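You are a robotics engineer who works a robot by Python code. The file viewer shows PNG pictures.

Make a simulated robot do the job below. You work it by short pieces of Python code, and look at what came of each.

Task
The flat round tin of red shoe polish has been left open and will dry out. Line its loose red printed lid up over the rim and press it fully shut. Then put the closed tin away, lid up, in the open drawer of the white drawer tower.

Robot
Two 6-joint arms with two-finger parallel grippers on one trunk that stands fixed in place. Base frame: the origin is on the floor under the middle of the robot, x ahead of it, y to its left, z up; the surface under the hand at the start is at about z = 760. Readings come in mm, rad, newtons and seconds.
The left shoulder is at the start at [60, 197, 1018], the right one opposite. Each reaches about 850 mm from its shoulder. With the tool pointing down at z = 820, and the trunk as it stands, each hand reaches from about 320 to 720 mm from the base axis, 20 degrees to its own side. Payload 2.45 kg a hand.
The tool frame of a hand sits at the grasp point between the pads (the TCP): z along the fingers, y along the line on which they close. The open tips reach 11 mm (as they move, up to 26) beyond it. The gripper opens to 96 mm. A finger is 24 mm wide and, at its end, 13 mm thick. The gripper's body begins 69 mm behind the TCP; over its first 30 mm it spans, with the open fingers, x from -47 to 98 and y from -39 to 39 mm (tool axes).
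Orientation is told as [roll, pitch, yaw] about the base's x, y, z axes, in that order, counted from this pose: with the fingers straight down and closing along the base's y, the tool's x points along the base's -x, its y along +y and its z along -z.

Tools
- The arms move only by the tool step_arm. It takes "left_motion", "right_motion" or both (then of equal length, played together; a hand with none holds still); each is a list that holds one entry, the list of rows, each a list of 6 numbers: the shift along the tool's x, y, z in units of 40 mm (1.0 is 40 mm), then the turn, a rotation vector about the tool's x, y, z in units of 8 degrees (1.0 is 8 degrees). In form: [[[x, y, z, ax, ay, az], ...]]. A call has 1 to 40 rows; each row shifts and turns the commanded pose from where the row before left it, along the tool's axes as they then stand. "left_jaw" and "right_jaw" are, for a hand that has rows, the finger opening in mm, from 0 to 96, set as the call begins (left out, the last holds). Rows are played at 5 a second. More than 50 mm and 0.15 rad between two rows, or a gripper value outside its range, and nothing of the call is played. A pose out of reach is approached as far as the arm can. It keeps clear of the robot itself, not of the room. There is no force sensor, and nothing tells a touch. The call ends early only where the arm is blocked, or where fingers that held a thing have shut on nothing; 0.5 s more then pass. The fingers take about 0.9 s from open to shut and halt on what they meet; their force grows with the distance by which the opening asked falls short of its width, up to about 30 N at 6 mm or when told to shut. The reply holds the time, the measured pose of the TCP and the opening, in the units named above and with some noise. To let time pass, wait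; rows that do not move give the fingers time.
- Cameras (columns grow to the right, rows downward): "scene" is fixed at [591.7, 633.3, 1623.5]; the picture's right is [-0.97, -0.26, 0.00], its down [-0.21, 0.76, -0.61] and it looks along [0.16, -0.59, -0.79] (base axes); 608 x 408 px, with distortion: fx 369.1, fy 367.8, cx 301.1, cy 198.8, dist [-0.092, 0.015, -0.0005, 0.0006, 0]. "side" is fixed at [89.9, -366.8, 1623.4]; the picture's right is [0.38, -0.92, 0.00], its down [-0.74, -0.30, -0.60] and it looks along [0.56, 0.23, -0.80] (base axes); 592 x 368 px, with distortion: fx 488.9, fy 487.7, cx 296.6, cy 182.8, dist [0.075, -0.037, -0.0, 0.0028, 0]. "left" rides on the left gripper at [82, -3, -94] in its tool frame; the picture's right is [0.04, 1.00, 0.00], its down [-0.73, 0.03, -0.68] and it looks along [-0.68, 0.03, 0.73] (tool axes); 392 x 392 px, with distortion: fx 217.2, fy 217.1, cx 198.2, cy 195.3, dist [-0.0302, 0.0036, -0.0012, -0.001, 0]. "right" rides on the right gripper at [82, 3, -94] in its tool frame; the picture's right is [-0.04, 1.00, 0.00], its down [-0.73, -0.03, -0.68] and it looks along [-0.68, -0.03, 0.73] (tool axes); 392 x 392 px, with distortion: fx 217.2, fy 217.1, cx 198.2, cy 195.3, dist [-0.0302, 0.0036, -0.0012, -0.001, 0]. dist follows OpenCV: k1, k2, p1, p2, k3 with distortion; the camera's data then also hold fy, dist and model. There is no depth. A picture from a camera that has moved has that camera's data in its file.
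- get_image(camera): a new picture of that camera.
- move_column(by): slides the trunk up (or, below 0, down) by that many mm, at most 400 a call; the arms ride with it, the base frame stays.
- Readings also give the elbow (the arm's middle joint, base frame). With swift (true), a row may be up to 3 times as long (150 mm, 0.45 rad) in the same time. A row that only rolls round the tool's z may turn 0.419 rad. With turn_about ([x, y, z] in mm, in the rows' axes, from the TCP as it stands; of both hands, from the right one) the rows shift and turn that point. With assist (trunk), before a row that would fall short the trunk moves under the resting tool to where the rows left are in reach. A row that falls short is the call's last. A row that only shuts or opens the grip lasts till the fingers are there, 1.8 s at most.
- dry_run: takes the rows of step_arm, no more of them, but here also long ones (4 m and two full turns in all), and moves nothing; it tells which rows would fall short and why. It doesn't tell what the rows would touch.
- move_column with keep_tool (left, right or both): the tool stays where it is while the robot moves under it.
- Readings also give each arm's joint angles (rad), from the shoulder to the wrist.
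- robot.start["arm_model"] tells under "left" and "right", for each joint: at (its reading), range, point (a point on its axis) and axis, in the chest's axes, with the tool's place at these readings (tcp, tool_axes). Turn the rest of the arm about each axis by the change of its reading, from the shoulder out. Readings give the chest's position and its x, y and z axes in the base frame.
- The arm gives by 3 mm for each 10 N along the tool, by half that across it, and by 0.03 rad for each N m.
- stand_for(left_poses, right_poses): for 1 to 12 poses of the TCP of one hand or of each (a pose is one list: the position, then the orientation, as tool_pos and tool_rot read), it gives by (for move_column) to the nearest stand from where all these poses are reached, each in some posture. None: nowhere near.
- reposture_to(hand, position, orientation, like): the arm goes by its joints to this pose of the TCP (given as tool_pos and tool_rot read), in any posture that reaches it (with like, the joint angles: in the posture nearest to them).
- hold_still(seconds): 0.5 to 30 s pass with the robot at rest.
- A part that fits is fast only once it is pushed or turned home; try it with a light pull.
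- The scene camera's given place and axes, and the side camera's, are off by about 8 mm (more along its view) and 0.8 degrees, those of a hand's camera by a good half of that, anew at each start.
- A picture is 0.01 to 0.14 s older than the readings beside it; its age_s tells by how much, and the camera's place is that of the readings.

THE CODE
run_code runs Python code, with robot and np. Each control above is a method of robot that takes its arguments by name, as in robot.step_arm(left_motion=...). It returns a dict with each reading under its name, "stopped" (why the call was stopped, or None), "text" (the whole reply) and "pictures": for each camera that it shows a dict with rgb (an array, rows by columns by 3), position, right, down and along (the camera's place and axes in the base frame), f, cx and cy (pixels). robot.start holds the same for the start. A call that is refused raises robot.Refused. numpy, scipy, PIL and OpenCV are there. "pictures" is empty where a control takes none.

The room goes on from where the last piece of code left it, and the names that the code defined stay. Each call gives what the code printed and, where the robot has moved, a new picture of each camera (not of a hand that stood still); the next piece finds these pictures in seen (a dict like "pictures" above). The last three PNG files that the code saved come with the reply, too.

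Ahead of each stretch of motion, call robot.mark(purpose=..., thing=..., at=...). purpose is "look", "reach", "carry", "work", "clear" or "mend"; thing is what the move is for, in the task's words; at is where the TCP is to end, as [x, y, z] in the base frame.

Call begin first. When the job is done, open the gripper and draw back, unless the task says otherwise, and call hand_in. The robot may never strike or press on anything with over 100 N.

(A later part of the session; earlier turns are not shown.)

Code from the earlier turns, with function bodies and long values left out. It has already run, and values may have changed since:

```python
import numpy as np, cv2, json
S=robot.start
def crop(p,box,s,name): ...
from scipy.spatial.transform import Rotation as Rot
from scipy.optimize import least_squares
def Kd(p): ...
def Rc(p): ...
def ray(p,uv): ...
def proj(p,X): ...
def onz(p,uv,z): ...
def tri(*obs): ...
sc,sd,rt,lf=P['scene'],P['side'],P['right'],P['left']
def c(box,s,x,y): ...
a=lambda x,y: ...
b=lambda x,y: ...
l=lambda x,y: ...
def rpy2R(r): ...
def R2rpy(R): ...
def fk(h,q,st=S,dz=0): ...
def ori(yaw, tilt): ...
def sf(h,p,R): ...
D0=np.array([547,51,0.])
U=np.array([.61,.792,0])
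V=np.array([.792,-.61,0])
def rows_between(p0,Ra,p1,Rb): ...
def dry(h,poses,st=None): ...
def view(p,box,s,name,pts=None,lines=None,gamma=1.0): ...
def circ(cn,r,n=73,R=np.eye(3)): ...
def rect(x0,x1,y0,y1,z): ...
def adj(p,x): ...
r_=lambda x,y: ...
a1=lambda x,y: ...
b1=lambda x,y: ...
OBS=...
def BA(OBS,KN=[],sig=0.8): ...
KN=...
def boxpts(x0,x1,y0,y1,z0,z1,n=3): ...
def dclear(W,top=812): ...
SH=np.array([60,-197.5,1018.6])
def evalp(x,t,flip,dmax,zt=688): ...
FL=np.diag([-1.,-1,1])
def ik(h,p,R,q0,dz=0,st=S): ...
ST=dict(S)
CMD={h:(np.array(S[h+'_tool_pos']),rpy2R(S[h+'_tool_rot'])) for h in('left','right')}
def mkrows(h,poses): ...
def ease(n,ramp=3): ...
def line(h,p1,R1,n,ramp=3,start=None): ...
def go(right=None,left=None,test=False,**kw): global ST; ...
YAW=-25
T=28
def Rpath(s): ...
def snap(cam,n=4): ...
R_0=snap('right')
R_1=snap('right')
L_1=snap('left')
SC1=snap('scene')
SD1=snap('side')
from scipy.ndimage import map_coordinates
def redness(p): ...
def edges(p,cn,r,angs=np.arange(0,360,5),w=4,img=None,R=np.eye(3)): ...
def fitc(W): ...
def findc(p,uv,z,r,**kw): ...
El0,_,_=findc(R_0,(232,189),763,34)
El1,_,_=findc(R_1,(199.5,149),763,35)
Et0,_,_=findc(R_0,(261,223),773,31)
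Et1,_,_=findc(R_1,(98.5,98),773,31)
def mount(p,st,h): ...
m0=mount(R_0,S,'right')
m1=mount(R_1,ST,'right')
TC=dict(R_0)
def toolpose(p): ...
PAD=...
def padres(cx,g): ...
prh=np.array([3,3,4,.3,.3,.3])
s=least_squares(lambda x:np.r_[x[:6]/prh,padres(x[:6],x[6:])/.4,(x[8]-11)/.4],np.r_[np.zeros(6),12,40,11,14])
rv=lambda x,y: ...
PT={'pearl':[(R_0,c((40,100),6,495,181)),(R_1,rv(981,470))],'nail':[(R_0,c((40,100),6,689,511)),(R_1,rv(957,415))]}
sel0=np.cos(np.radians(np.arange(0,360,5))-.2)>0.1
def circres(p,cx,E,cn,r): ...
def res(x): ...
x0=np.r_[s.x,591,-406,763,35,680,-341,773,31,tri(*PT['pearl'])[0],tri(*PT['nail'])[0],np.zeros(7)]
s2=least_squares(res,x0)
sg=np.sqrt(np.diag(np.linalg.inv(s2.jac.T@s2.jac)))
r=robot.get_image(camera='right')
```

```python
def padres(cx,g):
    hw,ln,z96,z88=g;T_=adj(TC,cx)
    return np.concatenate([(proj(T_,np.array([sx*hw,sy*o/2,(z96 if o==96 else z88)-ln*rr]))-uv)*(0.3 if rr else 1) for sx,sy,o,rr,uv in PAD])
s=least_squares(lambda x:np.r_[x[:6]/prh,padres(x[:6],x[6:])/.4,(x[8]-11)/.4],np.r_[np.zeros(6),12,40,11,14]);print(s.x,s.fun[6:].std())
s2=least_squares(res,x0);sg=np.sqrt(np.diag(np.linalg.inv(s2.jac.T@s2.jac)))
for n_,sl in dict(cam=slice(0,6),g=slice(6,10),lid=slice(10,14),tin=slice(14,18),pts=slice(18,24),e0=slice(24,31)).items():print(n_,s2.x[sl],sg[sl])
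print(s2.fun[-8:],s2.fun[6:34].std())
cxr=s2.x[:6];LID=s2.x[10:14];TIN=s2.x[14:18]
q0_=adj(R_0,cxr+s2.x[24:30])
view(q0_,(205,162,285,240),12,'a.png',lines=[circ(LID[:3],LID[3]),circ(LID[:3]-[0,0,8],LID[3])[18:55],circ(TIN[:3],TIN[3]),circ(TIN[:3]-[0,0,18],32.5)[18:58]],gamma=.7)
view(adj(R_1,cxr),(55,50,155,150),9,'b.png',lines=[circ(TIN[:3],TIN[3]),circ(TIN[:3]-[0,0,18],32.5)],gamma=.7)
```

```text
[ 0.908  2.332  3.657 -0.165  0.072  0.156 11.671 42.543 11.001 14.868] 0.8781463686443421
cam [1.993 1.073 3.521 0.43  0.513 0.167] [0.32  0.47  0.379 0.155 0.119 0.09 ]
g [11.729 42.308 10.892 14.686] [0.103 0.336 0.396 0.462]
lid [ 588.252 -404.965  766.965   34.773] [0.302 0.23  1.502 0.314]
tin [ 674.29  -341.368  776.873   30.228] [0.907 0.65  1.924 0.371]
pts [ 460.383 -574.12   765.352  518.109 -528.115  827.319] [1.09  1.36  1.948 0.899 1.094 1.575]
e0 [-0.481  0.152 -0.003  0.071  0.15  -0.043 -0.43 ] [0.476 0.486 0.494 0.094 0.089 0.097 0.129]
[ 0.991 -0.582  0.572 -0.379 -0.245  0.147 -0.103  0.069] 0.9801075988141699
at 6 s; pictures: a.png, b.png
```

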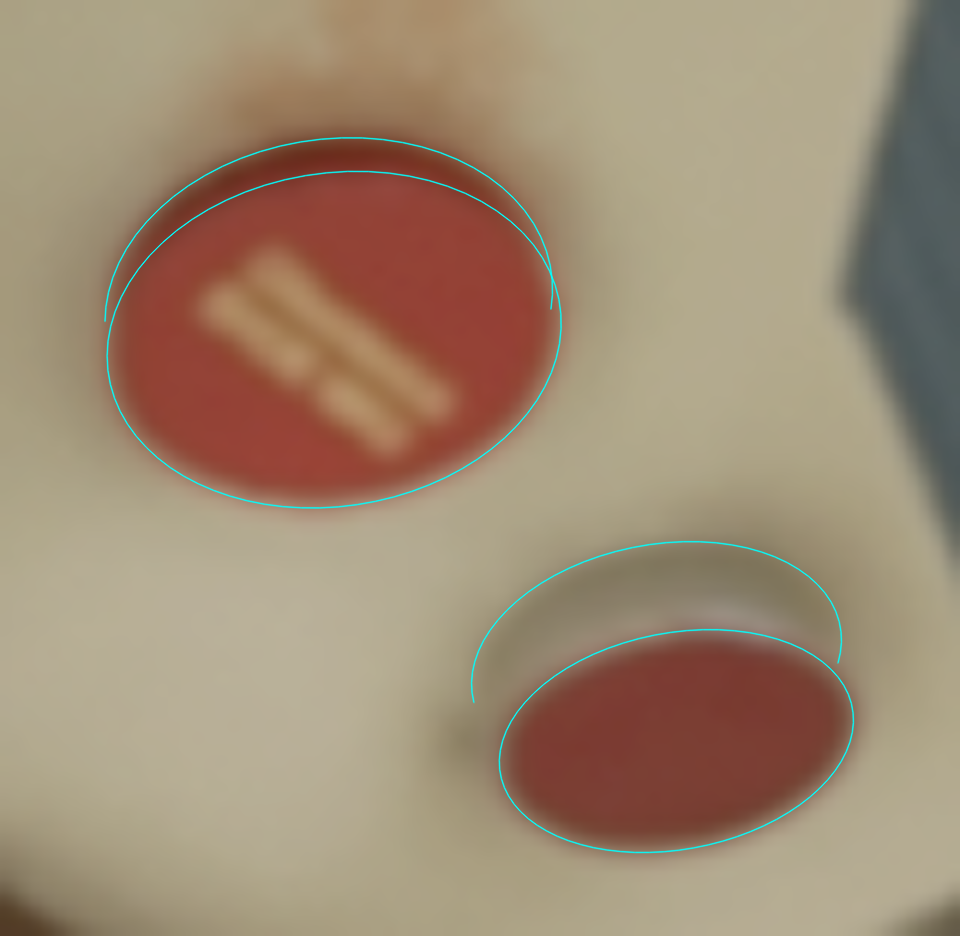

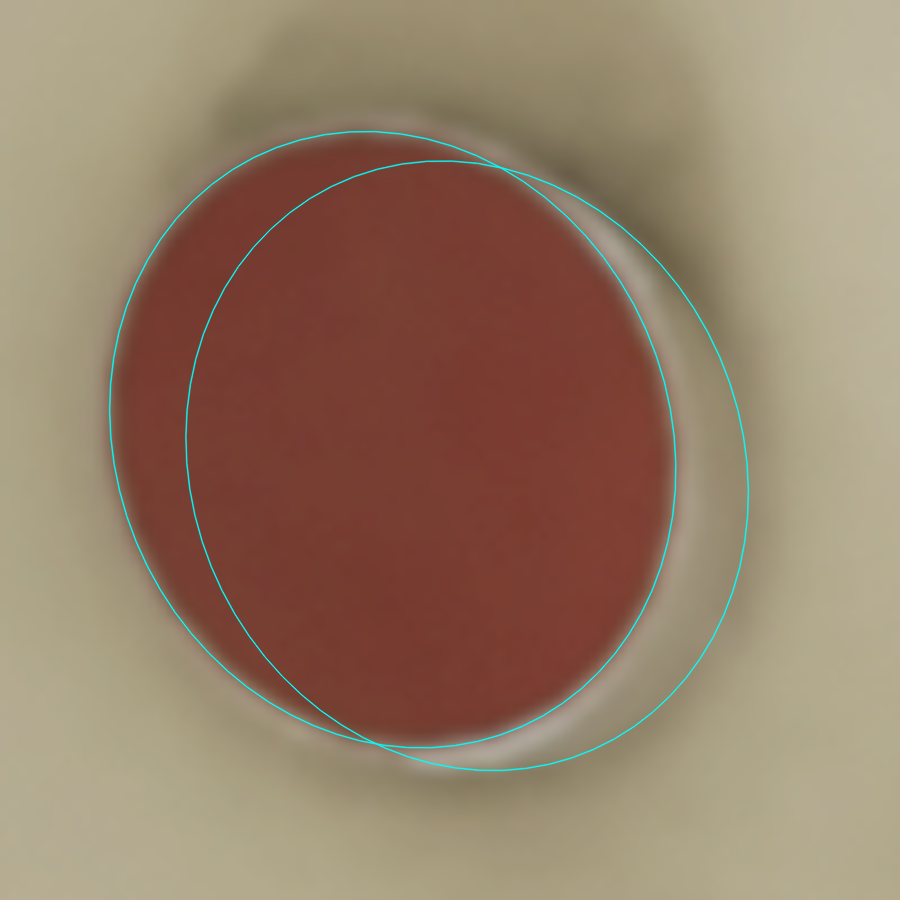

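```python
l1=lambda x,y:(L_1,c((0,150),4,x,y)); b2=lambda x,y:(SD1,c((90,10),4,x,y))
O2={k:list(v) for k,v in OBS.items()}
for k,xy in dict(g1=(1028,421),r1=(945,408),s=(863,396),g2=(777,379),r2=(688,369),frb=(511,52),hR=(840,232),hL=(1055,270)).items(): O2[k].append(l1(*xy))
O2['gold']=[a(657,284),l1(586,353),l(299,487)]
O2['flt']=[a(308,825),b2(77,163)]
O2['flin']=[a(320,820),l(1000,703),b2(105,178)]
O2['vc'].append((R_1,rv(9,442)))
del O2['tin'],O2['lid']
KN2=KN+[(TIN[:3],o) for o in [a1(337,420),b1(351,376),(lf,(17,180)),l1(137,459)]]*2+[(LID[:3],a1(473,388))]
KN2+=[(Xk,(p,proj(adj(p,cxr),Xk))) for p in (R_0,R_1) for Xk in (TIN[:3],LID[:3],s2.x[18:21],s2.x[21:24])]*3
CAL,X,sb=BA(O2,KN2)
print(CAL,np.sqrt(np.mean(sb.fun**2)))
for k in X: print(k,X[k].round(1),((X[k]-D0)@U).round(1),((X[k]-D0)@V).round(1))
sdc=adj(SD1,CAL['side']);scc=adj(SC1,CAL['scene'])
print('bauble radius',[ (w/4/2)/p['f']*((X[k]-p['position'])@p['along']) for k,w,p in [('r2',83,sdc),('g2',81,sdc),('r2',63,adj(L_1,CAL['left']))]])
uv=lambda W:np.c_[(np.atleast_2d(W)-D0)@U,(np.atleast_2d(W)-D0)@V].round(1)
print('side wall top',uv(onz(sdc,[b2(410,716)[1],b2(620,630)[1],b2(825,543)[1]],810)))
print('left wall top',uv(onz(sdc,[b2(115,170)[1],b2(450,62)[1]],810)))
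print('front inner top',uv(onz(sdc,[b2(390,708)[1],b2(265,475)[1],b2(110,190)[1]],810)))
for z in (645,655,665):print('left floor edge',z,uv(onz(sdc,[b2(200,341)[1],b2(460,250)[1]],z)),'right floor edge',uv(onz(scc,[a(700,245)[1],a(860,395)[1]],z)))
for u_,v_,y_ in [(115,110,12),(120,115,12),(125,118,12),(130,122,12)]:
    p=D0+u_*U+v_*V+[0,0,690];Rg=ori(y_,28)@FL;w=p-221.5*Rg[:,2]
    print(u_,v_,np.linalg.norm((w-SH)[:2]).round(),sf('right',p,Rg),dry('right',[((600,-130,880),ori(-8,28)@FL),(p+[0,0,130],Rg)],ST))
```

```text
{'scene': array([ 1.19 , -1.683,  9.655,  0.421, -0.481, -1.327]), 'side': array([ 7.624,  1.214, -1.357,  0.486, -0.257,  0.129]), 'left': array([-1.822, -0.35 , -5.554,  0.13 ,  0.011,  0.313]), 'right': array([1.017, 1.092, 3.576, 0.418, 0.337, 0.112])} 0.5974154142360886
frt [545.8  48.4 818. ] -2.8 0.6
frb [540.1  47.9 655.7] -6.7 -3.6
flt [851.9 447.6 818.9] 500.1 -0.5
brt [ 752.3 -114.5  809.6] -5.9 263.5
g1 [1025.8  255.8  682.2] 454.3 254.3
r1 [972.2 194.9 685.4] 373.3 249.0
s [931.2 135.6 682.6] 301.4 252.6
g2 [881.9  77.2 682. ] 225.0 249.2
r2 [837.7  18.6 683.3] 151.6 250.0
huR [838.3  61.2 972.6] 185.8 224.5
huL [912.6 157.4 972.2] 307.2 224.6
hR [631.4 221.  786. ] 186.1 -36.9
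hL [704.4 317.4 786.1] 307.0 -37.9
vc [ 665.2 -186.5  753.7] -116.0 238.4
switch [ 773.4 -445.9  811. ] -255.4 482.5
gold [787.2 -43.7 689.4] 71.5 248.0
flin [853.3 437.8 808.4] 493.2 6.6
bauble radius [np.float64(26.645626112124365), np.float64(26.80313680482003), np.float64(25.441828091898333)]
side wall top [[  1.2  11.8]
 [ -1.6 130.1]
 [ -2.6 255.2]]
left wall top [[494.   18.9]
 [494.7 249.6]]
front inner top [[ 11.    4.9]
 [197.1   7.2]
 [476.6   9.9]]
left floor edge 645 [[507.5  35.4]
 [506.8 235.5]] right floor edge [[ -1.6 285.6]
 [ -4.5  90.8]]
left floor edge 655 [[496.1  34. ]
 [495.4 232.1]] right floor edge [[  3.4 279.5]
 [  0.5  86.6]]
left floor edge 665 [[484.6  32.6]
 [483.9 228.6]] right floor edge [[  8.4 273.3]
 [  5.5  82.4]]
115 110 598.0 by: None every row is in reach
120 115 604.0 by: None every row is in reach
125 118 610.0 by: None every row is in reach
130 122 617.0 by: None every row is in reach
at 6 s; pictures: scene, side
```

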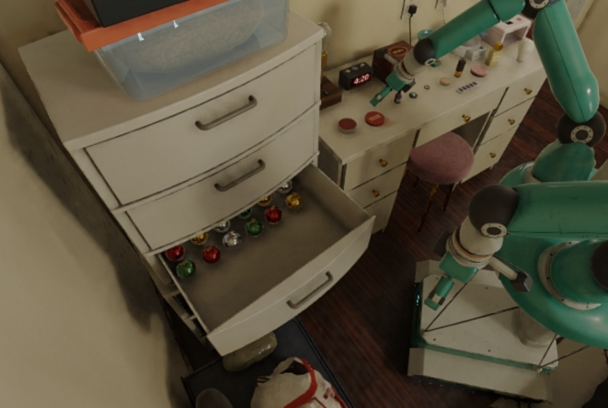

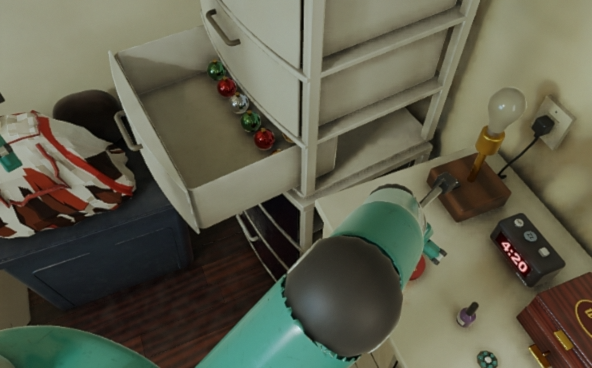

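```python
RG=ori(YAW,T)@FL
F=np.array([np.cos(np.radians(YAW)),np.sin(np.radians(YAW)),0]);Lt=np.array([-F[1],F[0],0])
off=toolpose(R_1)[0]-CMD['right'][0];print(off)
tgt=np.r_[LID[:2],803]-1.5*F
robot.mark(purpose='reach',thing='red printed lid',at=[float(tgt[0]),float(tgt[1]),784.])
r=go(line('right',tgt-off,RG,6,2),right_jaw=83)
R_2=snap('right');print(toolpose(R_2)[0],tgt)
El2,cn,rr=findc(adj(R_2,cxr),proj(adj(R_2,cxr),LID[:3]),LID[2],LID[3])
Et2,cn,rr=findc(adj(R_2,cxr),proj(adj(R_2,cxr),TIN[:3]),TIN[2],TIN[3])
view(adj(R_2,cxr),(0,0,320,280),3,'a.png',lines=[circ(LID[:3],LID[3]),circ(TIN[:3],TIN[3])],gamma=.7)
```

```text
[-1.535  0.661  0.633]
right pos [586.9, -403.6, 803.1] err [-1.528  1.392  0.733] rot err [-0.003  0.001 -0.001] open 82.7 q [0.354, 0.675, 0.0, 1.768, -1.435, 0.314, -1.822]
t 7.5 stopped None chest [12.5, -0.7, 1017.8] []
[ 586.5   -403.706  801.61 ] [ 586.893 -404.331  803.   ]
[ 587.78  -404.883  766.965] 34.19 0.16
[ 673.221 -341.945  776.873] 29.8 0.56
at 7 s; pictures: scene, right, side, a.png
```

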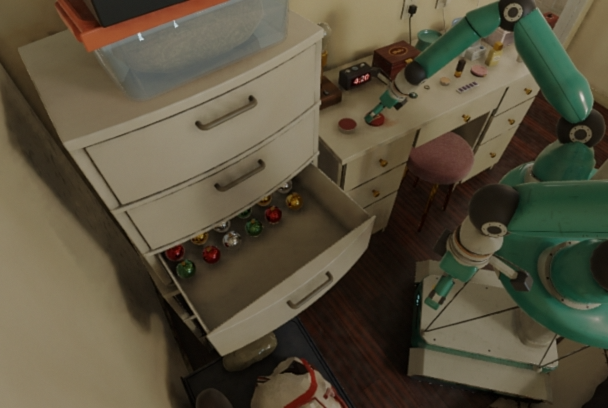

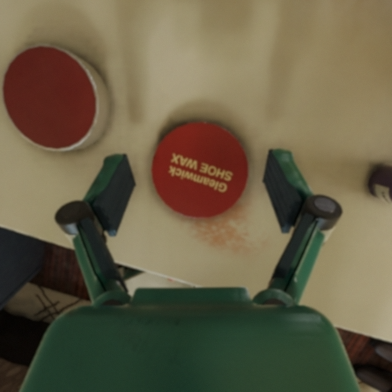

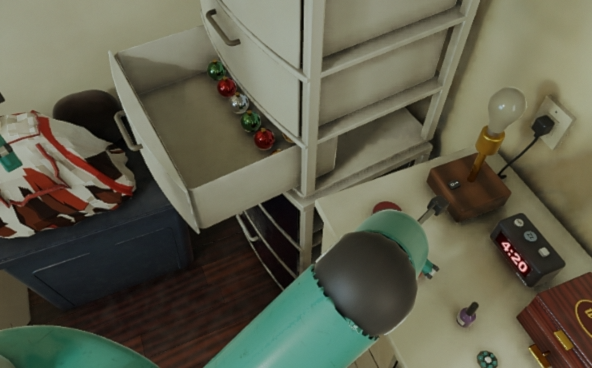

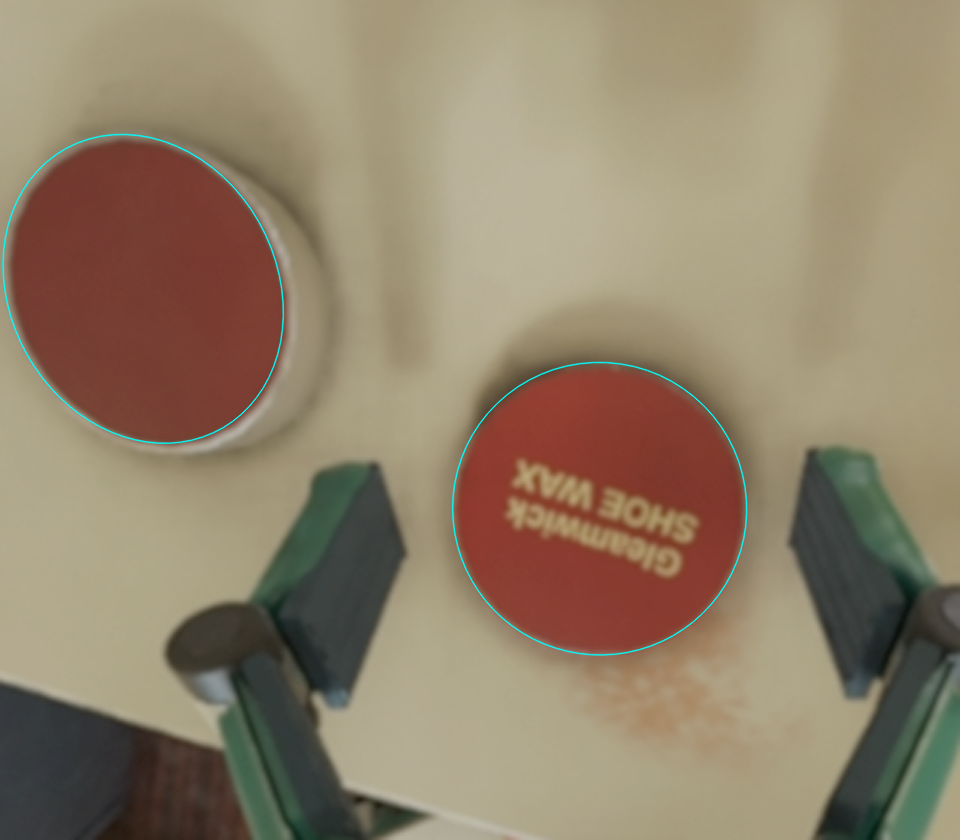

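```python
print(R_2['spread'],R_1['spread'],R_2['position'],seen['right']['position'])
PAD+=[(1,-1,83,0,c((0,0),3,379,462)),(-1,-1,83,0,c((0,0),3,408,551)),(1,1,83,0,c((0,0),3,808,448)),(-1,1,83,0,c((0,0),3,788,542))]
def padres(cx,g):
    hw,ln,z96,z88=g;T_=adj(TC,cx);zz={96:z96,88:z88,83:z88+1.85}
    return np.concatenate([(proj(T_,np.array([sx*hw,sy*o/2,zz[o]-ln*rr]))-uv)*(0.3 if rr else 1) for sx,sy,o,rr,uv in PAD])
ok2=Et2[:,0]>8
def res(x,se=.4):
    cx=x[:6];g=x[6:10];ld=x[10:14];tn=x[14:18];pts=x[18:24].reshape(2,3);e0=x[24:30];bias=x[30];e1=x[31:37]
    w=np.array([se]*3+[se/5]*3)
    r=[cx/prh,padres(cx,g)/.4,[(g[2]-11)/.4],e0/w,e1/w,[bias/.3]]
    for p,e,El,Et in[(R_0,e0,El0[sel0],Et0),(R_1,e1,El1,Et1),(R_2,0,El2,Et2[ok2])]:
        r+=[(circres(p,cx+e,El,ld[:3],ld[3])-bias)/.6,(circres(p,cx+e,Et,tn[:3],tn[3])-bias)/.6]
    for Xk,o in zip(pts,PT.values()):
        for p,uv in o:r.append((proj(adj(p,cx+(e0 if p is R_0 else e1)),Xk)-uv)/1.)
    return np.concatenate(r)
for se in(.05,.5):
    s3=least_squares(res,np.r_[s2.x,np.zeros(6)],args=(se,));sg=np.sqrt(np.diag(np.linalg.inv(s3.jac.T@s3.jac)));print('cost',s3.cost)
    for n_,sl in dict(cam=slice(0,6),g=slice(6,10),lid=slice(10,14),tin=slice(14,18),e=slice(24,37)).items():print(n_,s3.x[sl],sg[sl][:6])
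def ortho(p,cn,half,z,ch=1,res_=.5):
    g=np.arange(-half,half,res_);xx,yy=np.meshgrid(g,g);W=np.c_[cn[0]+xx.ravel(),cn[1]+yy.ravel(),0*xx.ravel()+z]
    u=proj(p,W);im=p['f32'][...,ch] if ch is not None else redness(p)
    return map_coordinates(im,[u[:,1],u[:,0]],order=3).reshape(xx.shape).astype(np.float32)
a_=ortho(adj(R_1,s3.x[:6]),LID,24,766);b_=cv2.GaussianBlur(ortho(adj(R_2,s3.x[:6]),LID,24,766),(0,0),1.3)
print(cv2.findTransformECC(a_,b_,np.eye(2,3,dtype=np.float32),cv2.MOTION_AFFINE,(3,200,1e-7),None,1))
```

```text
[0. 0. 0.] [0. 0. 0.] [ 610.6 -418.   923.2] [ 610.6 -418.   923.2]
cost 81.140325290096
cam [2.455 0.639 3.682 0.435 0.716 0.228] [0.141 0.332 0.36  0.047 0.041 0.076]
g [11.707 42.401 11.399 15.491] [0.084 0.328 0.385 0.432]
lid [ 588.123 -404.763  765.514   34.929] [0.177 0.108 0.669 0.13 ]
tin [ 675.212 -340.229  773.728   30.826] [0.324 0.291 0.668 0.143]
e [-0.021 -0.029  0.006 -0.009  0.007  0.002 -0.554  0.097  0.131  0.089  0.025 -0.019 -0.   ] [0.05 0.05 0.05 0.01 0.01 0.01]
cost 38.7869126659502
cam [1.9   1.264 3.56  0.322 0.471 0.198] [0.32  0.42  0.362 0.121 0.121 0.079]
g [11.66  42.431 10.972 14.977] [0.085 0.33  0.394 0.445]
lid [ 587.632 -404.773  765.211   35.008] [0.216 0.142 0.886 0.207]
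tin [ 674.304 -340.668  774.443   30.612] [0.485 0.498 1.026 0.233]
e [-0.527 -0.179  0.005 -0.026  0.155 -0.012 -0.562  0.009  0.289  0.748  0.08  -0.021 -0.03 ] [0.459 0.468 0.493 0.087 0.082 0.094]
(0.9938934863907923, array([[ 0.988,  0.007, -1.366],
       [ 0.002,  0.99 ,  0.993]], dtype=float32))
at 7 s; pictures: none, as the robot has not moved
```

```python
cxr=s3.x[:6];LID=s3.x[10:14];TIN=s3.x[14:18]
off=np.array([-1.8,1.3,0.])
tgt=np.r_[LID[:2],781]-1.2*F
r=go(line('right',tgt-off,RG,4,2))
R_3=snap('right');print(toolpose(R_3)[0],tgt)
q3=adj(R_3,cxr)
El3,cn,rr=findc(q3,proj(q3,LID[:3]),LID[2],LID[3])
for p in (R_1,R_2):findc(adj(p,cxr),proj(adj(p,cxr),LID[:3]),LID[2],LID[3])
view(q3,(80,80,320,280),4,'a.png',gamma=.7)
```

```text
right pos [586.6, -404.3, 781.2] err [-1.744  1.266  0.2  ] rot err [-0.003  0.001 -0.001] open 82.7 q [0.374, 0.724, 0.0, 1.759, -1.571, 0.3, -1.693]
t 8.8 stopped None chest [12.4, -0.7, 1017.8] []
[ 587.175 -404.754  780.966] [ 586.544 -404.266  781.   ]
[ 588.077 -404.367  765.211] 34.91 0.17
[ 588.377 -405.069  765.211] 34.61 0.15
[ 587.647 -404.789  765.211] 34.57 0.16
at 9 s; pictures: scene, right, side, a.png
```

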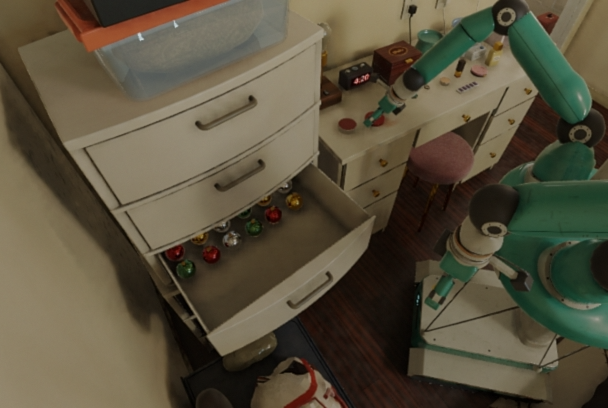

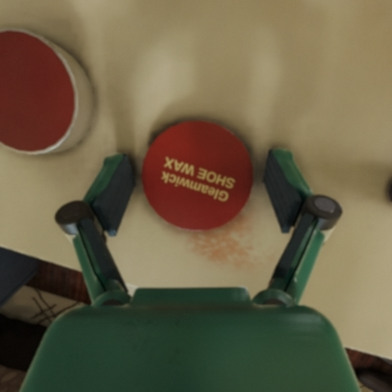

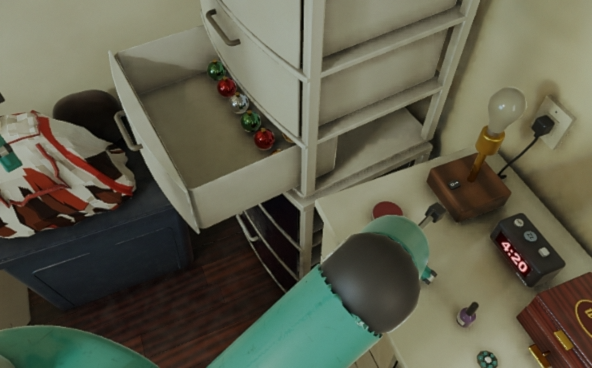

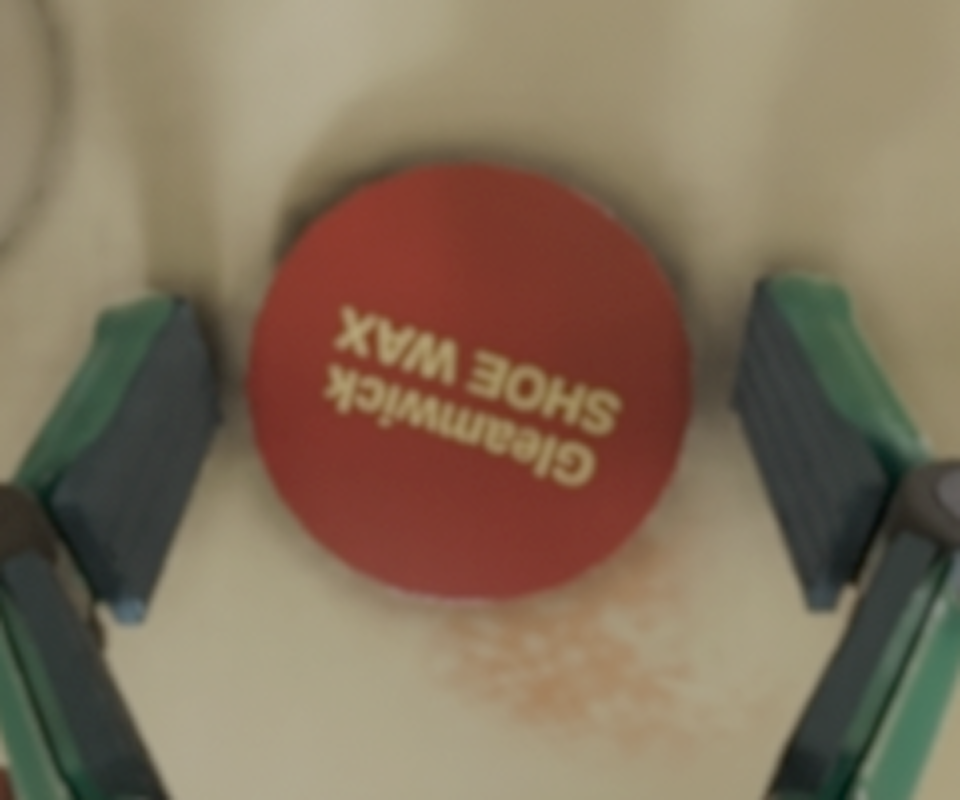

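```python
r=go([CMD['right']],right_jaw=58)
R_4=snap('right');print(toolpose(R_4)[0])
q4=adj(R_4,cxr)
El4,cn,rr=findc(q4,proj(q4,LID[:3]),LID[2],LID[3])
view(q4,(80,80,320,280),4,'a.png',gamma=.7)
```

```text
right pos [585.7, -403.0, 784.6] err [-2.644  2.566  3.6  ] rot err [-0.003  0.001 -0.001] open 69.7 q [0.37, 0.719, 0.0, 1.759, -1.546, 0.302, -1.717]
t 9.5 stopped None chest [12.4, 1.2, 1017.1] []
[ 585.6   -403.465  784.532]
[ 586.459 -403.629  765.211] 35.1 0.17
at 10 s; pictures: scene, right, side, a.png
```

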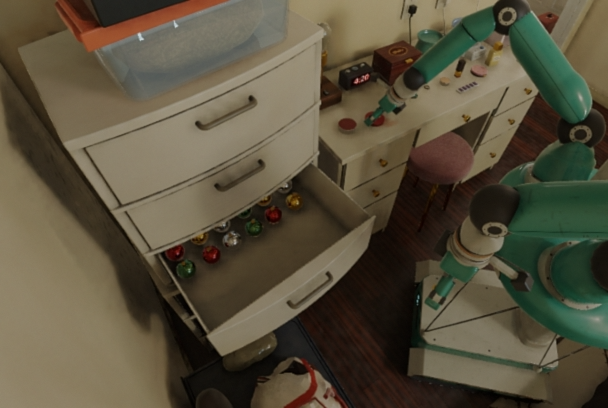

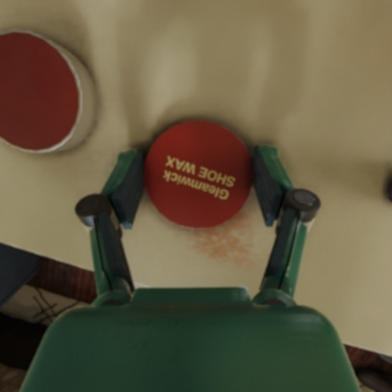

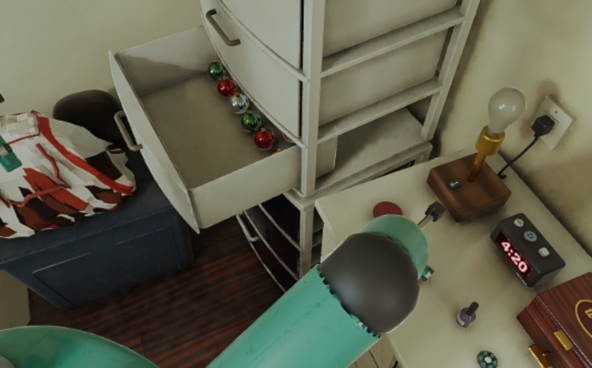

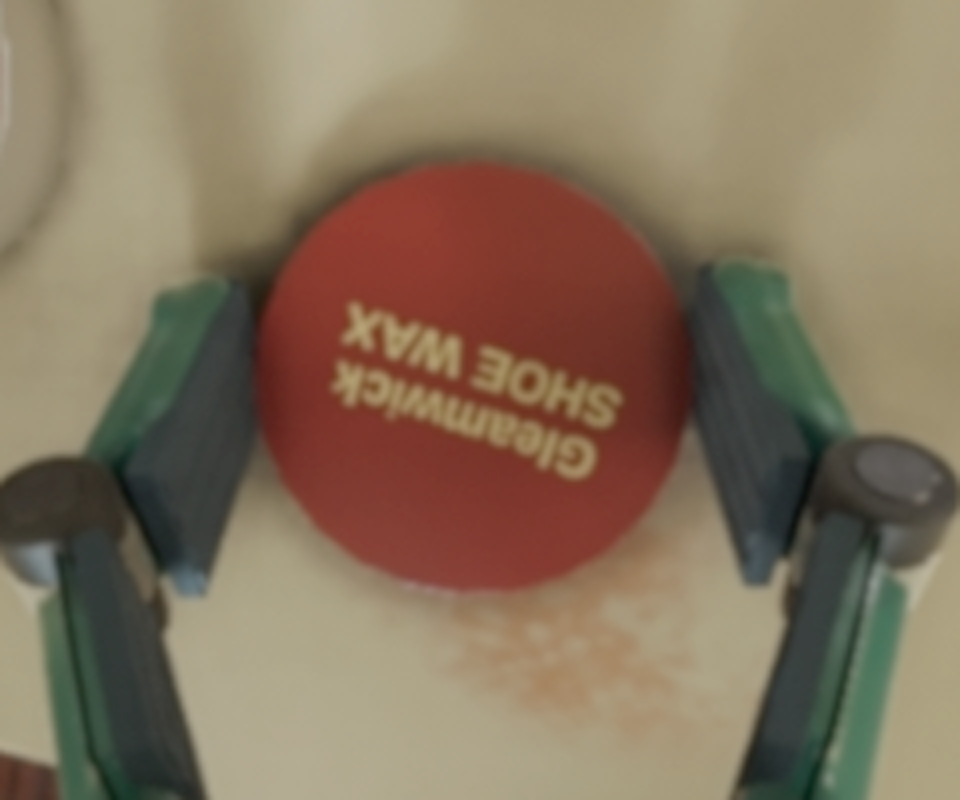

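```python
from scipy.interpolate import make_interp_spline
from scipy.special import comb
def bez(ctrl,n,ramp=3):
    ctrl=np.array(ctrl,float);k=len(ctrl)-1;t=np.linspace(0,1,400)
    Bz=sum(comb(k,i)*(t**i*(1-t)**(k-i))[:,None]*ctrl[i] for i in range(k+1))
    L=np.r_[0,np.cumsum(np.linalg.norm(np.diff(Bz,axis=0),axis=1))];e=ease(n,ramp)
    return np.array([np.interp(e*L[-1],L,Bz[:,j]) for j in range(3)]).T
pa=CMD['right'][0];pb=np.r_[TIN[:2],817]-32*F-off
pts=bez([pa,pa+[0,0,50],pa+[0,0,45]+40*Lt,pb],10,2);print(pts)
robot.mark(purpose='carry',thing='red printed lid',at=[float(TIN[0]),float(TIN[1]),800.])
r=go([(p,RG) for p in pts])
R_5=snap('right');print(toolpose(R_5)[0])
q5=adj(R_5,cxr)
view(q5,(80,40,320,280),4,'a.png',lines=[circ(TIN[:3]+[0,0,2],TIN[3])],gamma=.7)
```

```text
[[ 588.41  -405.428  786.165]
 [ 589.053 -404.125  796.385]
 [ 592.132 -398.38   810.307]
 [ 598.554 -387.667  819.19 ]
 [ 606.985 -375.137  822.446]
 [ 616.262 -362.732  822.62 ]
 [ 626.078 -350.808  821.315]
 [ 636.363 -339.385  819.304]
 [ 643.473 -332.039  817.783]
 [ 647.102 -328.445  817.   ]]
right pos [646.6, -326.3, 819.3] err [-0.502  2.145  2.3  ] rot err [0.    0.001 0.001] open 69.7 q [0.162, 0.784, 0.0, 1.587, -1.19, 0.459, -1.93]
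t 11.9 stopped None chest [12.8, 0.9, 1017.0] []
[ 645.993 -326.737  818.243]
at 12 s; pictures: scene, right, side, a.png
```

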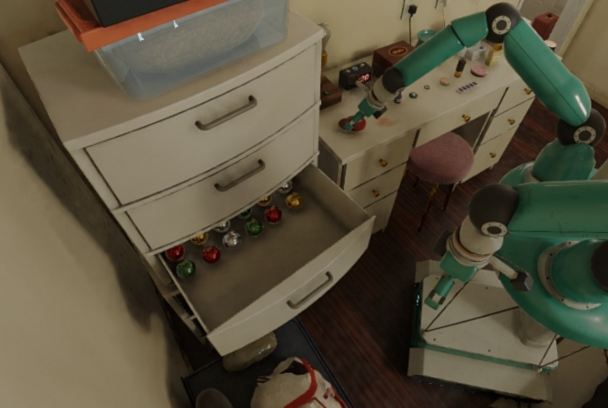

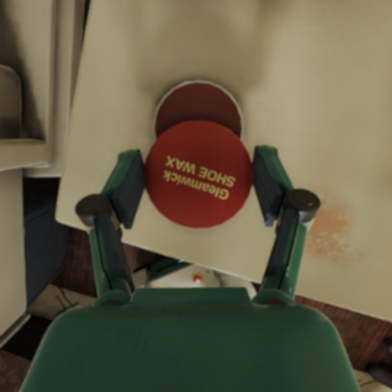

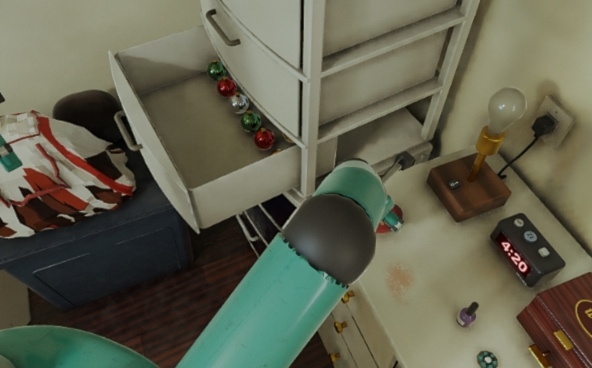

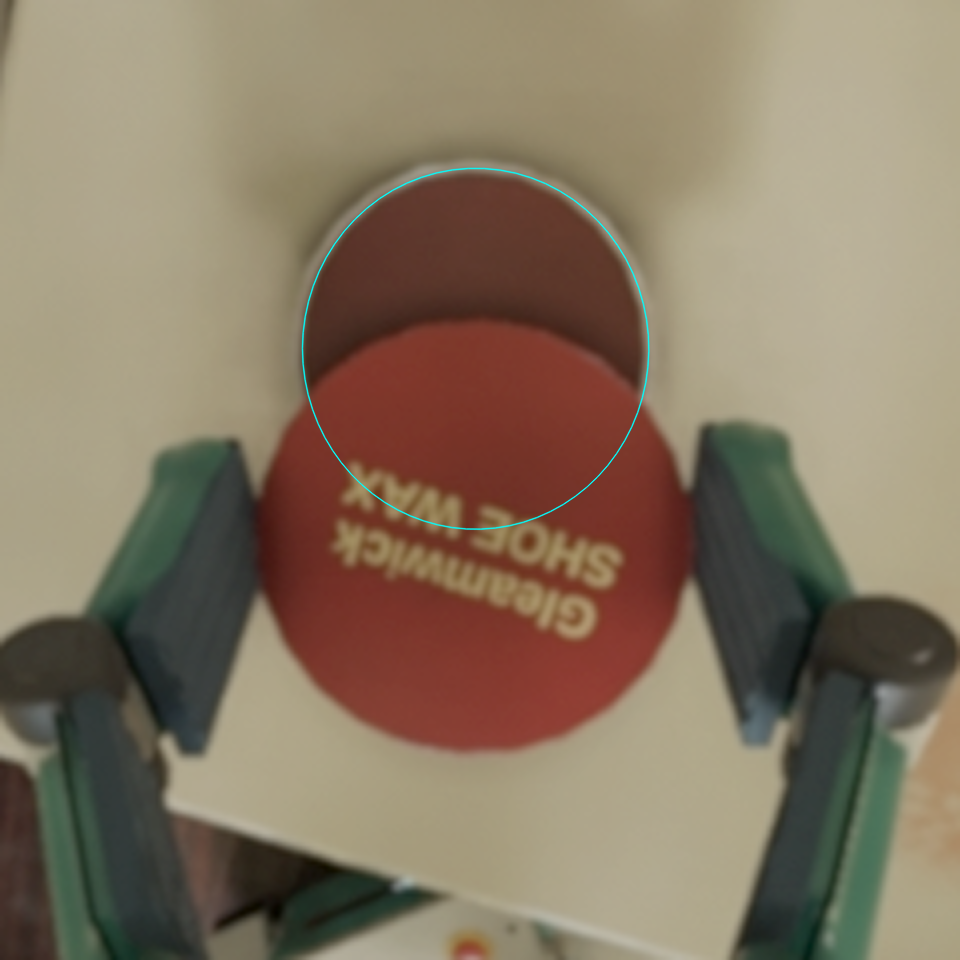

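```python
tz=toolpose(R_5)[0][2]
for zl in (766,768):
  dzl=zl-784.5
  _,c4,_=findc(q4,(198,174),zl,34.5,angs=np.r_[-100:50:4,80:230:4]);print('  in hand at grasp',c4-toolpose(R_4)[0])
  El5,cl,rl=findc(q5,(198,174),tz+dzl,34.5,angs=np.r_[-100:50:4,80:230:4]);print('  in hand now',cl-toolpose(R_5)[0])
  gi=-R_5['f32'][...,1]
  Et5,ct,rt_=findc(q5,(198.5,127),zl+9.5,30,angs=np.arange(-122,73,3),img=gi,w=3)
  print('  delta',ct-cl,(ct-cl)@F,(ct-cl)@Lt)
  for p in (R_1,R_2): findc(adj(p,cxr),proj(adj(p,cxr),TIN[:3]),zl+9.5,30,img=-p['f32'][...,1],w=2.5)
a_=R_4['f32'][140:210,155:245,1].astype(np.float32);b_=R_5['f32'][140:210,155:245,1].astype(np.float32)
print(cv2.findTransformECC(a_,b_,np.eye(2,3,dtype=np.float32),cv2.MOTION_AFFINE,(3,200,1e-7),None,1))
SC5=snap('scene');L5=snap('left');SD5=snap('side')
view(SC5,(325,95,385,145),14,'a.png',gamma=.7);view(L5,(0,230,70,290),12,'b.png',gamma=.7)
```

```text
[ 586.599 -403.695  766.   ] 34.88 0.16
  in hand at grasp [  1.     -0.23  -18.532]
[ 647.068 -327.068  799.743] 34.75 0.23
  in hand now [  1.074  -0.332 -18.5  ]
[ 674.241 -340.125  775.5  ] 30.54 0.08
  delta [ 27.173 -13.057 -24.243] 30.145003197099477 -0.34971362295269764
[ 674.926 -340.869  775.5  ] 30.27 0.13
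[ 673.826 -341.231  775.5  ] 30.25 0.12
[ 586.905 -403.915  768.   ] 34.37 0.16
  in hand at grasp [  1.305  -0.45  -16.532]
[ 647.371 -327.286  801.743] 34.24 0.23
  in hand now [  1.378  -0.549 -16.5  ]
[ 674.161 -340.148  777.5  ] 30.16 0.08
  delta [ 26.79  -12.861 -24.243] 29.71524535060459 -0.3345678614861731
[ 674.221 -341.551  777.5  ] 29.99 0.13
[ 672.913 -342.303  777.5  ] 29.83 0.12
(0.9684389791416192, array([[ 0.99 ,  0.011, -0.004],
       [ 0.003,  0.983,  0.49 ]], dtype=float32))
at 12 s; pictures: a.png, b.png
```

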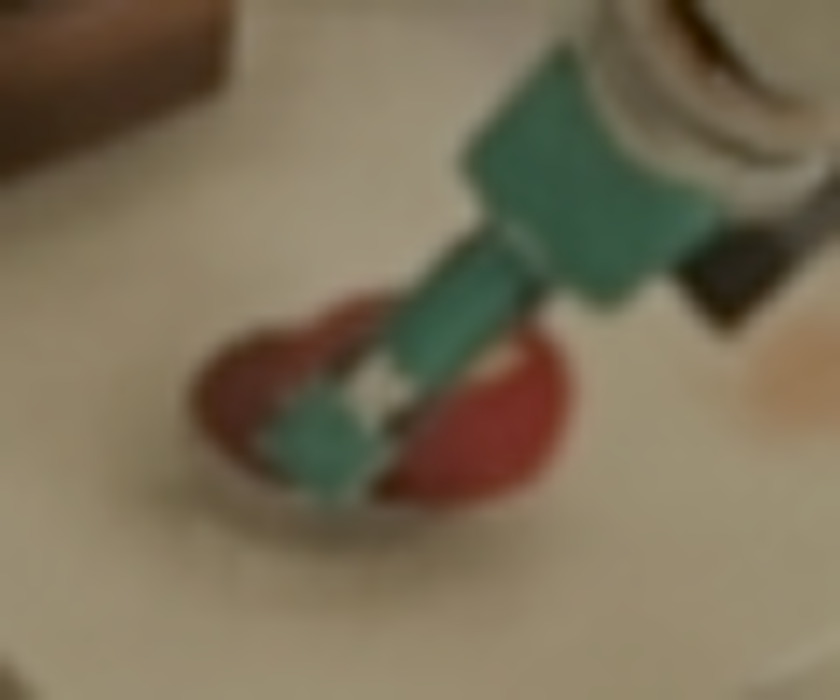

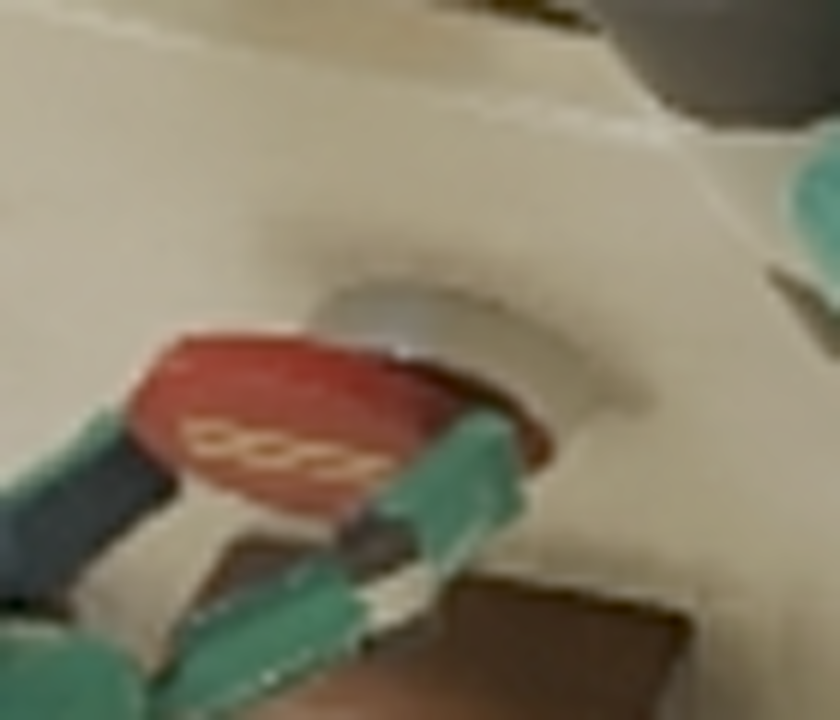

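```python
pa=CMD['right'][0];pb=pa+[27.1,-13.2,-13]
pts=bez([pa,pb+[0,0,12],pb],5,2)
r=go([(p,RG) for p in pts])
R_6=snap('right');print(toolpose(R_6)[0])
def odo(pA,pB,cn=(563,-404),half=26,z=759):
    a_=ortho(adj(pA,cxr),cn,half,z,None);b_=ortho(adj(pB,cxr),cn,half,z,None)
    cc,W=cv2.findTransformECC(a_,b_,np.eye(2,3,dtype=np.float32),cv2.MOTION_TRANSLATION,(3,200,1e-7),None,1);return round(cc,3),W[:,2]*.5
q6=adj(R_6,cxr)
_,cl,rl=findc(q6,(198,174),toolpose(R_6)[0][2]-18,34.5,angs=np.r_[-100:50:4,80:230:4]);print(odo(R_5,R_6))
L6=snap('left')
view(R_6,(40,40,392,300),3,'a.png',gamma=.7);view(L6,(0,230,70,290),12,'b.png',gamma=.7)
```

```text
right pos [673.1, -340.1, 805.3] err [-1.102  1.545  1.3  ] rot err [0.    0.001 0.003] open 69.7 q [0.187, 0.871, 0.0, 1.428, -1.066, 0.473, -2.089]
t 13.4 stopped None chest [12.9, 1.0, 1017.0] []
[ 672.488 -342.149  805.232]
[ 673.556 -342.517  787.232] 34.57 0.15
(0.871, array([7.503, 3.838], dtype=float32))
at 13 s; pictures: scene, right, side, a.png, b.png
```

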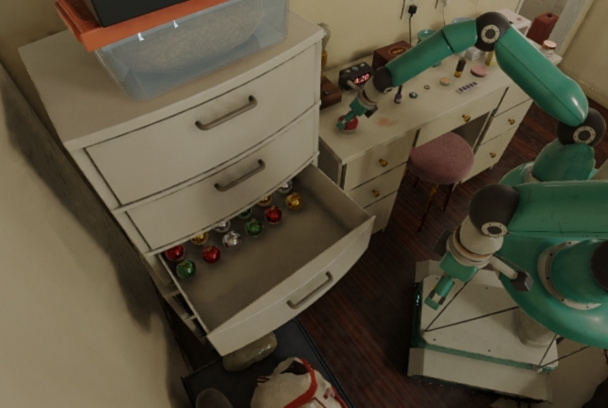

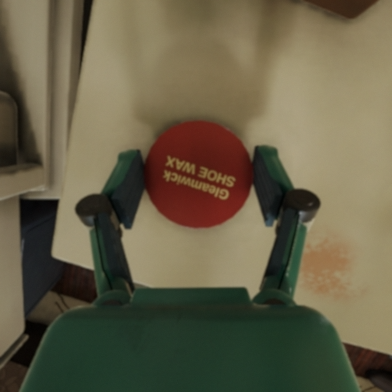

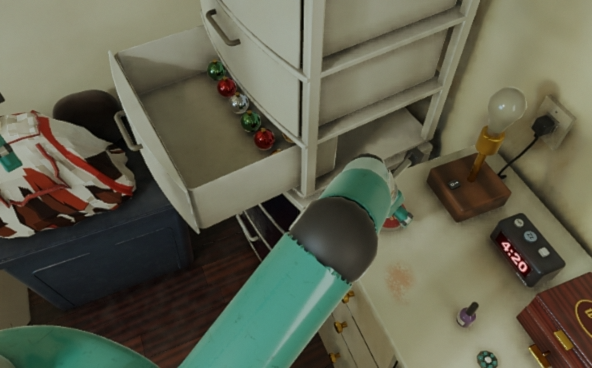

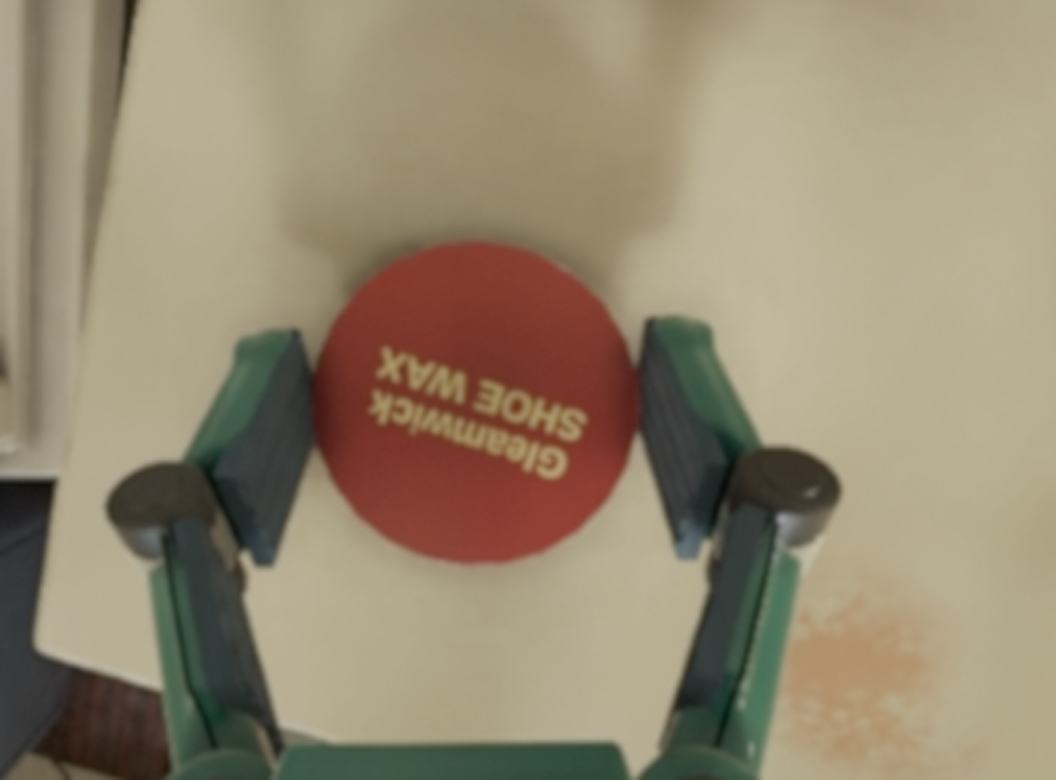

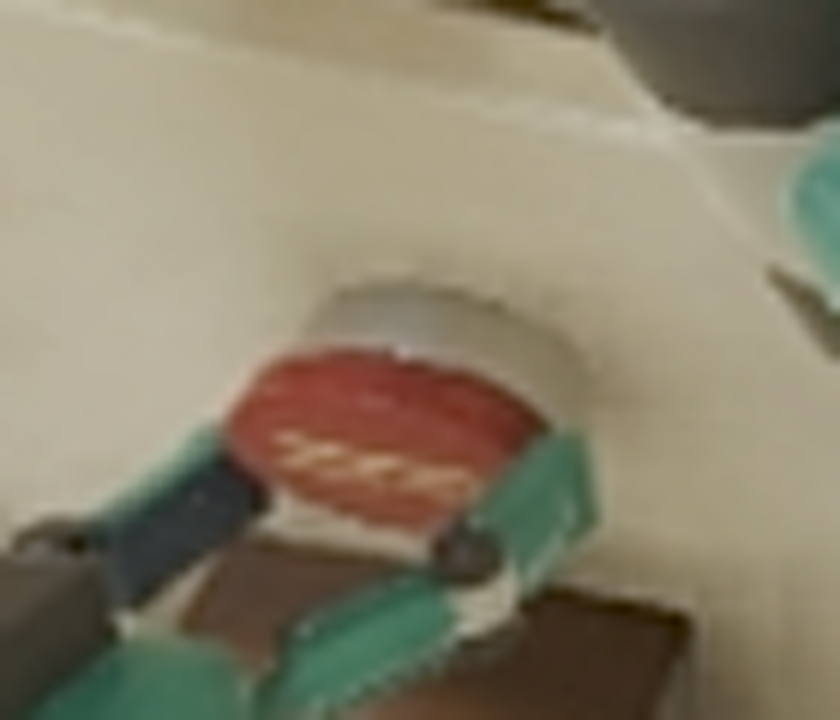

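```python
from scipy.ndimage import gaussian_filter
def patch_shift(pA,pB,uvA,half,ch,z=760):
    cn=onz(adj(pA,cxr),uvA,z)
    f=lambda im:(gaussian_filter(im,1.5)-gaussian_filter(im,8)).astype(np.float32)
    a_=f(ortho(adj(pA,cxr),cn,half,z,ch));b_=f(ortho(adj(pB,cxr),cn,half,z,ch))
    cc,W=cv2.findTransformECC(a_,b_,np.eye(2,3,dtype=np.float32),cv2.MOTION_TRANSLATION,(3,200,1e-7),None,1);return cn.round(),round(cc,3),W[:,2]*.5
print(patch_shift(R_5,R_6,(336,238),15,None))
def edge_pos(p,u_=None,v_=None,rng=None,z=760):
    q=adj(p,cxr);s=np.arange(-7,7,.1);out=[]
    for t in np.linspace(*rng,12):
        W=(D0+np.outer(u_+s,U)+t*V if u_ is not None else D0+np.outer(v_+s,V)+t*U)+[0,0,z]
        u=proj(q,W);v=map_coordinates(p['f32'].mean(2),[u[:,1],u[:,0]],order=3);g=np.abs(np.gradient(v));i=g.argmax();m=(abs(s-s[i])<2)&(g>.4*g[i]);out.append(s[m]@g[m]/g[m].sum())
    return round((u_ if u_ is not None else v_)+np.median(out),2)
print(uv(onz(q5,(55,222),760)))
for nm,p in dict(R1=R_1,R5=R_5,R6=R_6).items():
    print(nm,'side',edge_pos(p,u_=-119,rng=(245,275)),'front',edge_pos(p,v_=237,rng=(-140,-125)))
```

```text
(array([ 537., -408.,  760.]), 0.977, array([ 0.601, -1.937], dtype=float32))
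[[-120.1  238.3]]
R1 side -118.9 front 237.55
R5 side -121.43 front 237.71
R6 side -123.23 front 239.75
at 13 s; pictures: none, as the robot has not moved
```

```python
pa=CMD['right'][0]
robot.mark(purpose='work',thing='red printed lid',at=[674.,-340.,795.])
r=go([(pa+d,RG) for d in np.array([[1,.1,-1.5],[1,.1,-4.5],[1,.1,-7.5],[1,.1,-10],[1,.1,-11.5]])])
def look(tag,zl=-18):
    Rr=snap('right');Ll=snap('left');tp=toolpose(Rr)[0];print('cam tcp',tp,'cmd',CMD['right'][0])
    _,cl,rl=findc(adj(Rr,cxr),(198,174),tp[2]+zl,34.5,angs=np.r_[-100:50:4,80:230:4]);print(cl-tp)
    view(Rr,(80,80,320,280),4,'a.png',gamma=.7);view(Ll,(0,230,70,290),12,'b.png',gamma=.7);return Rr,Ll
R_7,L7=look(7)
```

```text
right pos [673.8, -340.5, 796.2] err [-1.402  1.045  3.7  ] rot err [-0.001 -0.003  0.002] open 69.7 q [0.194, 0.89, 0.0, 1.424, -1.098, 0.457, -2.061]
t 14.6 stopped None chest [12.6, 1.1, 1017.0] []
cam tcp [ 674.681 -342.16   795.487] cmd [ 675.202 -341.545  792.5  ]
[ 675.568 -342.283  777.487] 34.83 0.18
[  0.887  -0.122 -18.   ]
at 15 s; pictures: scene, right, side, a.png, b.png
```

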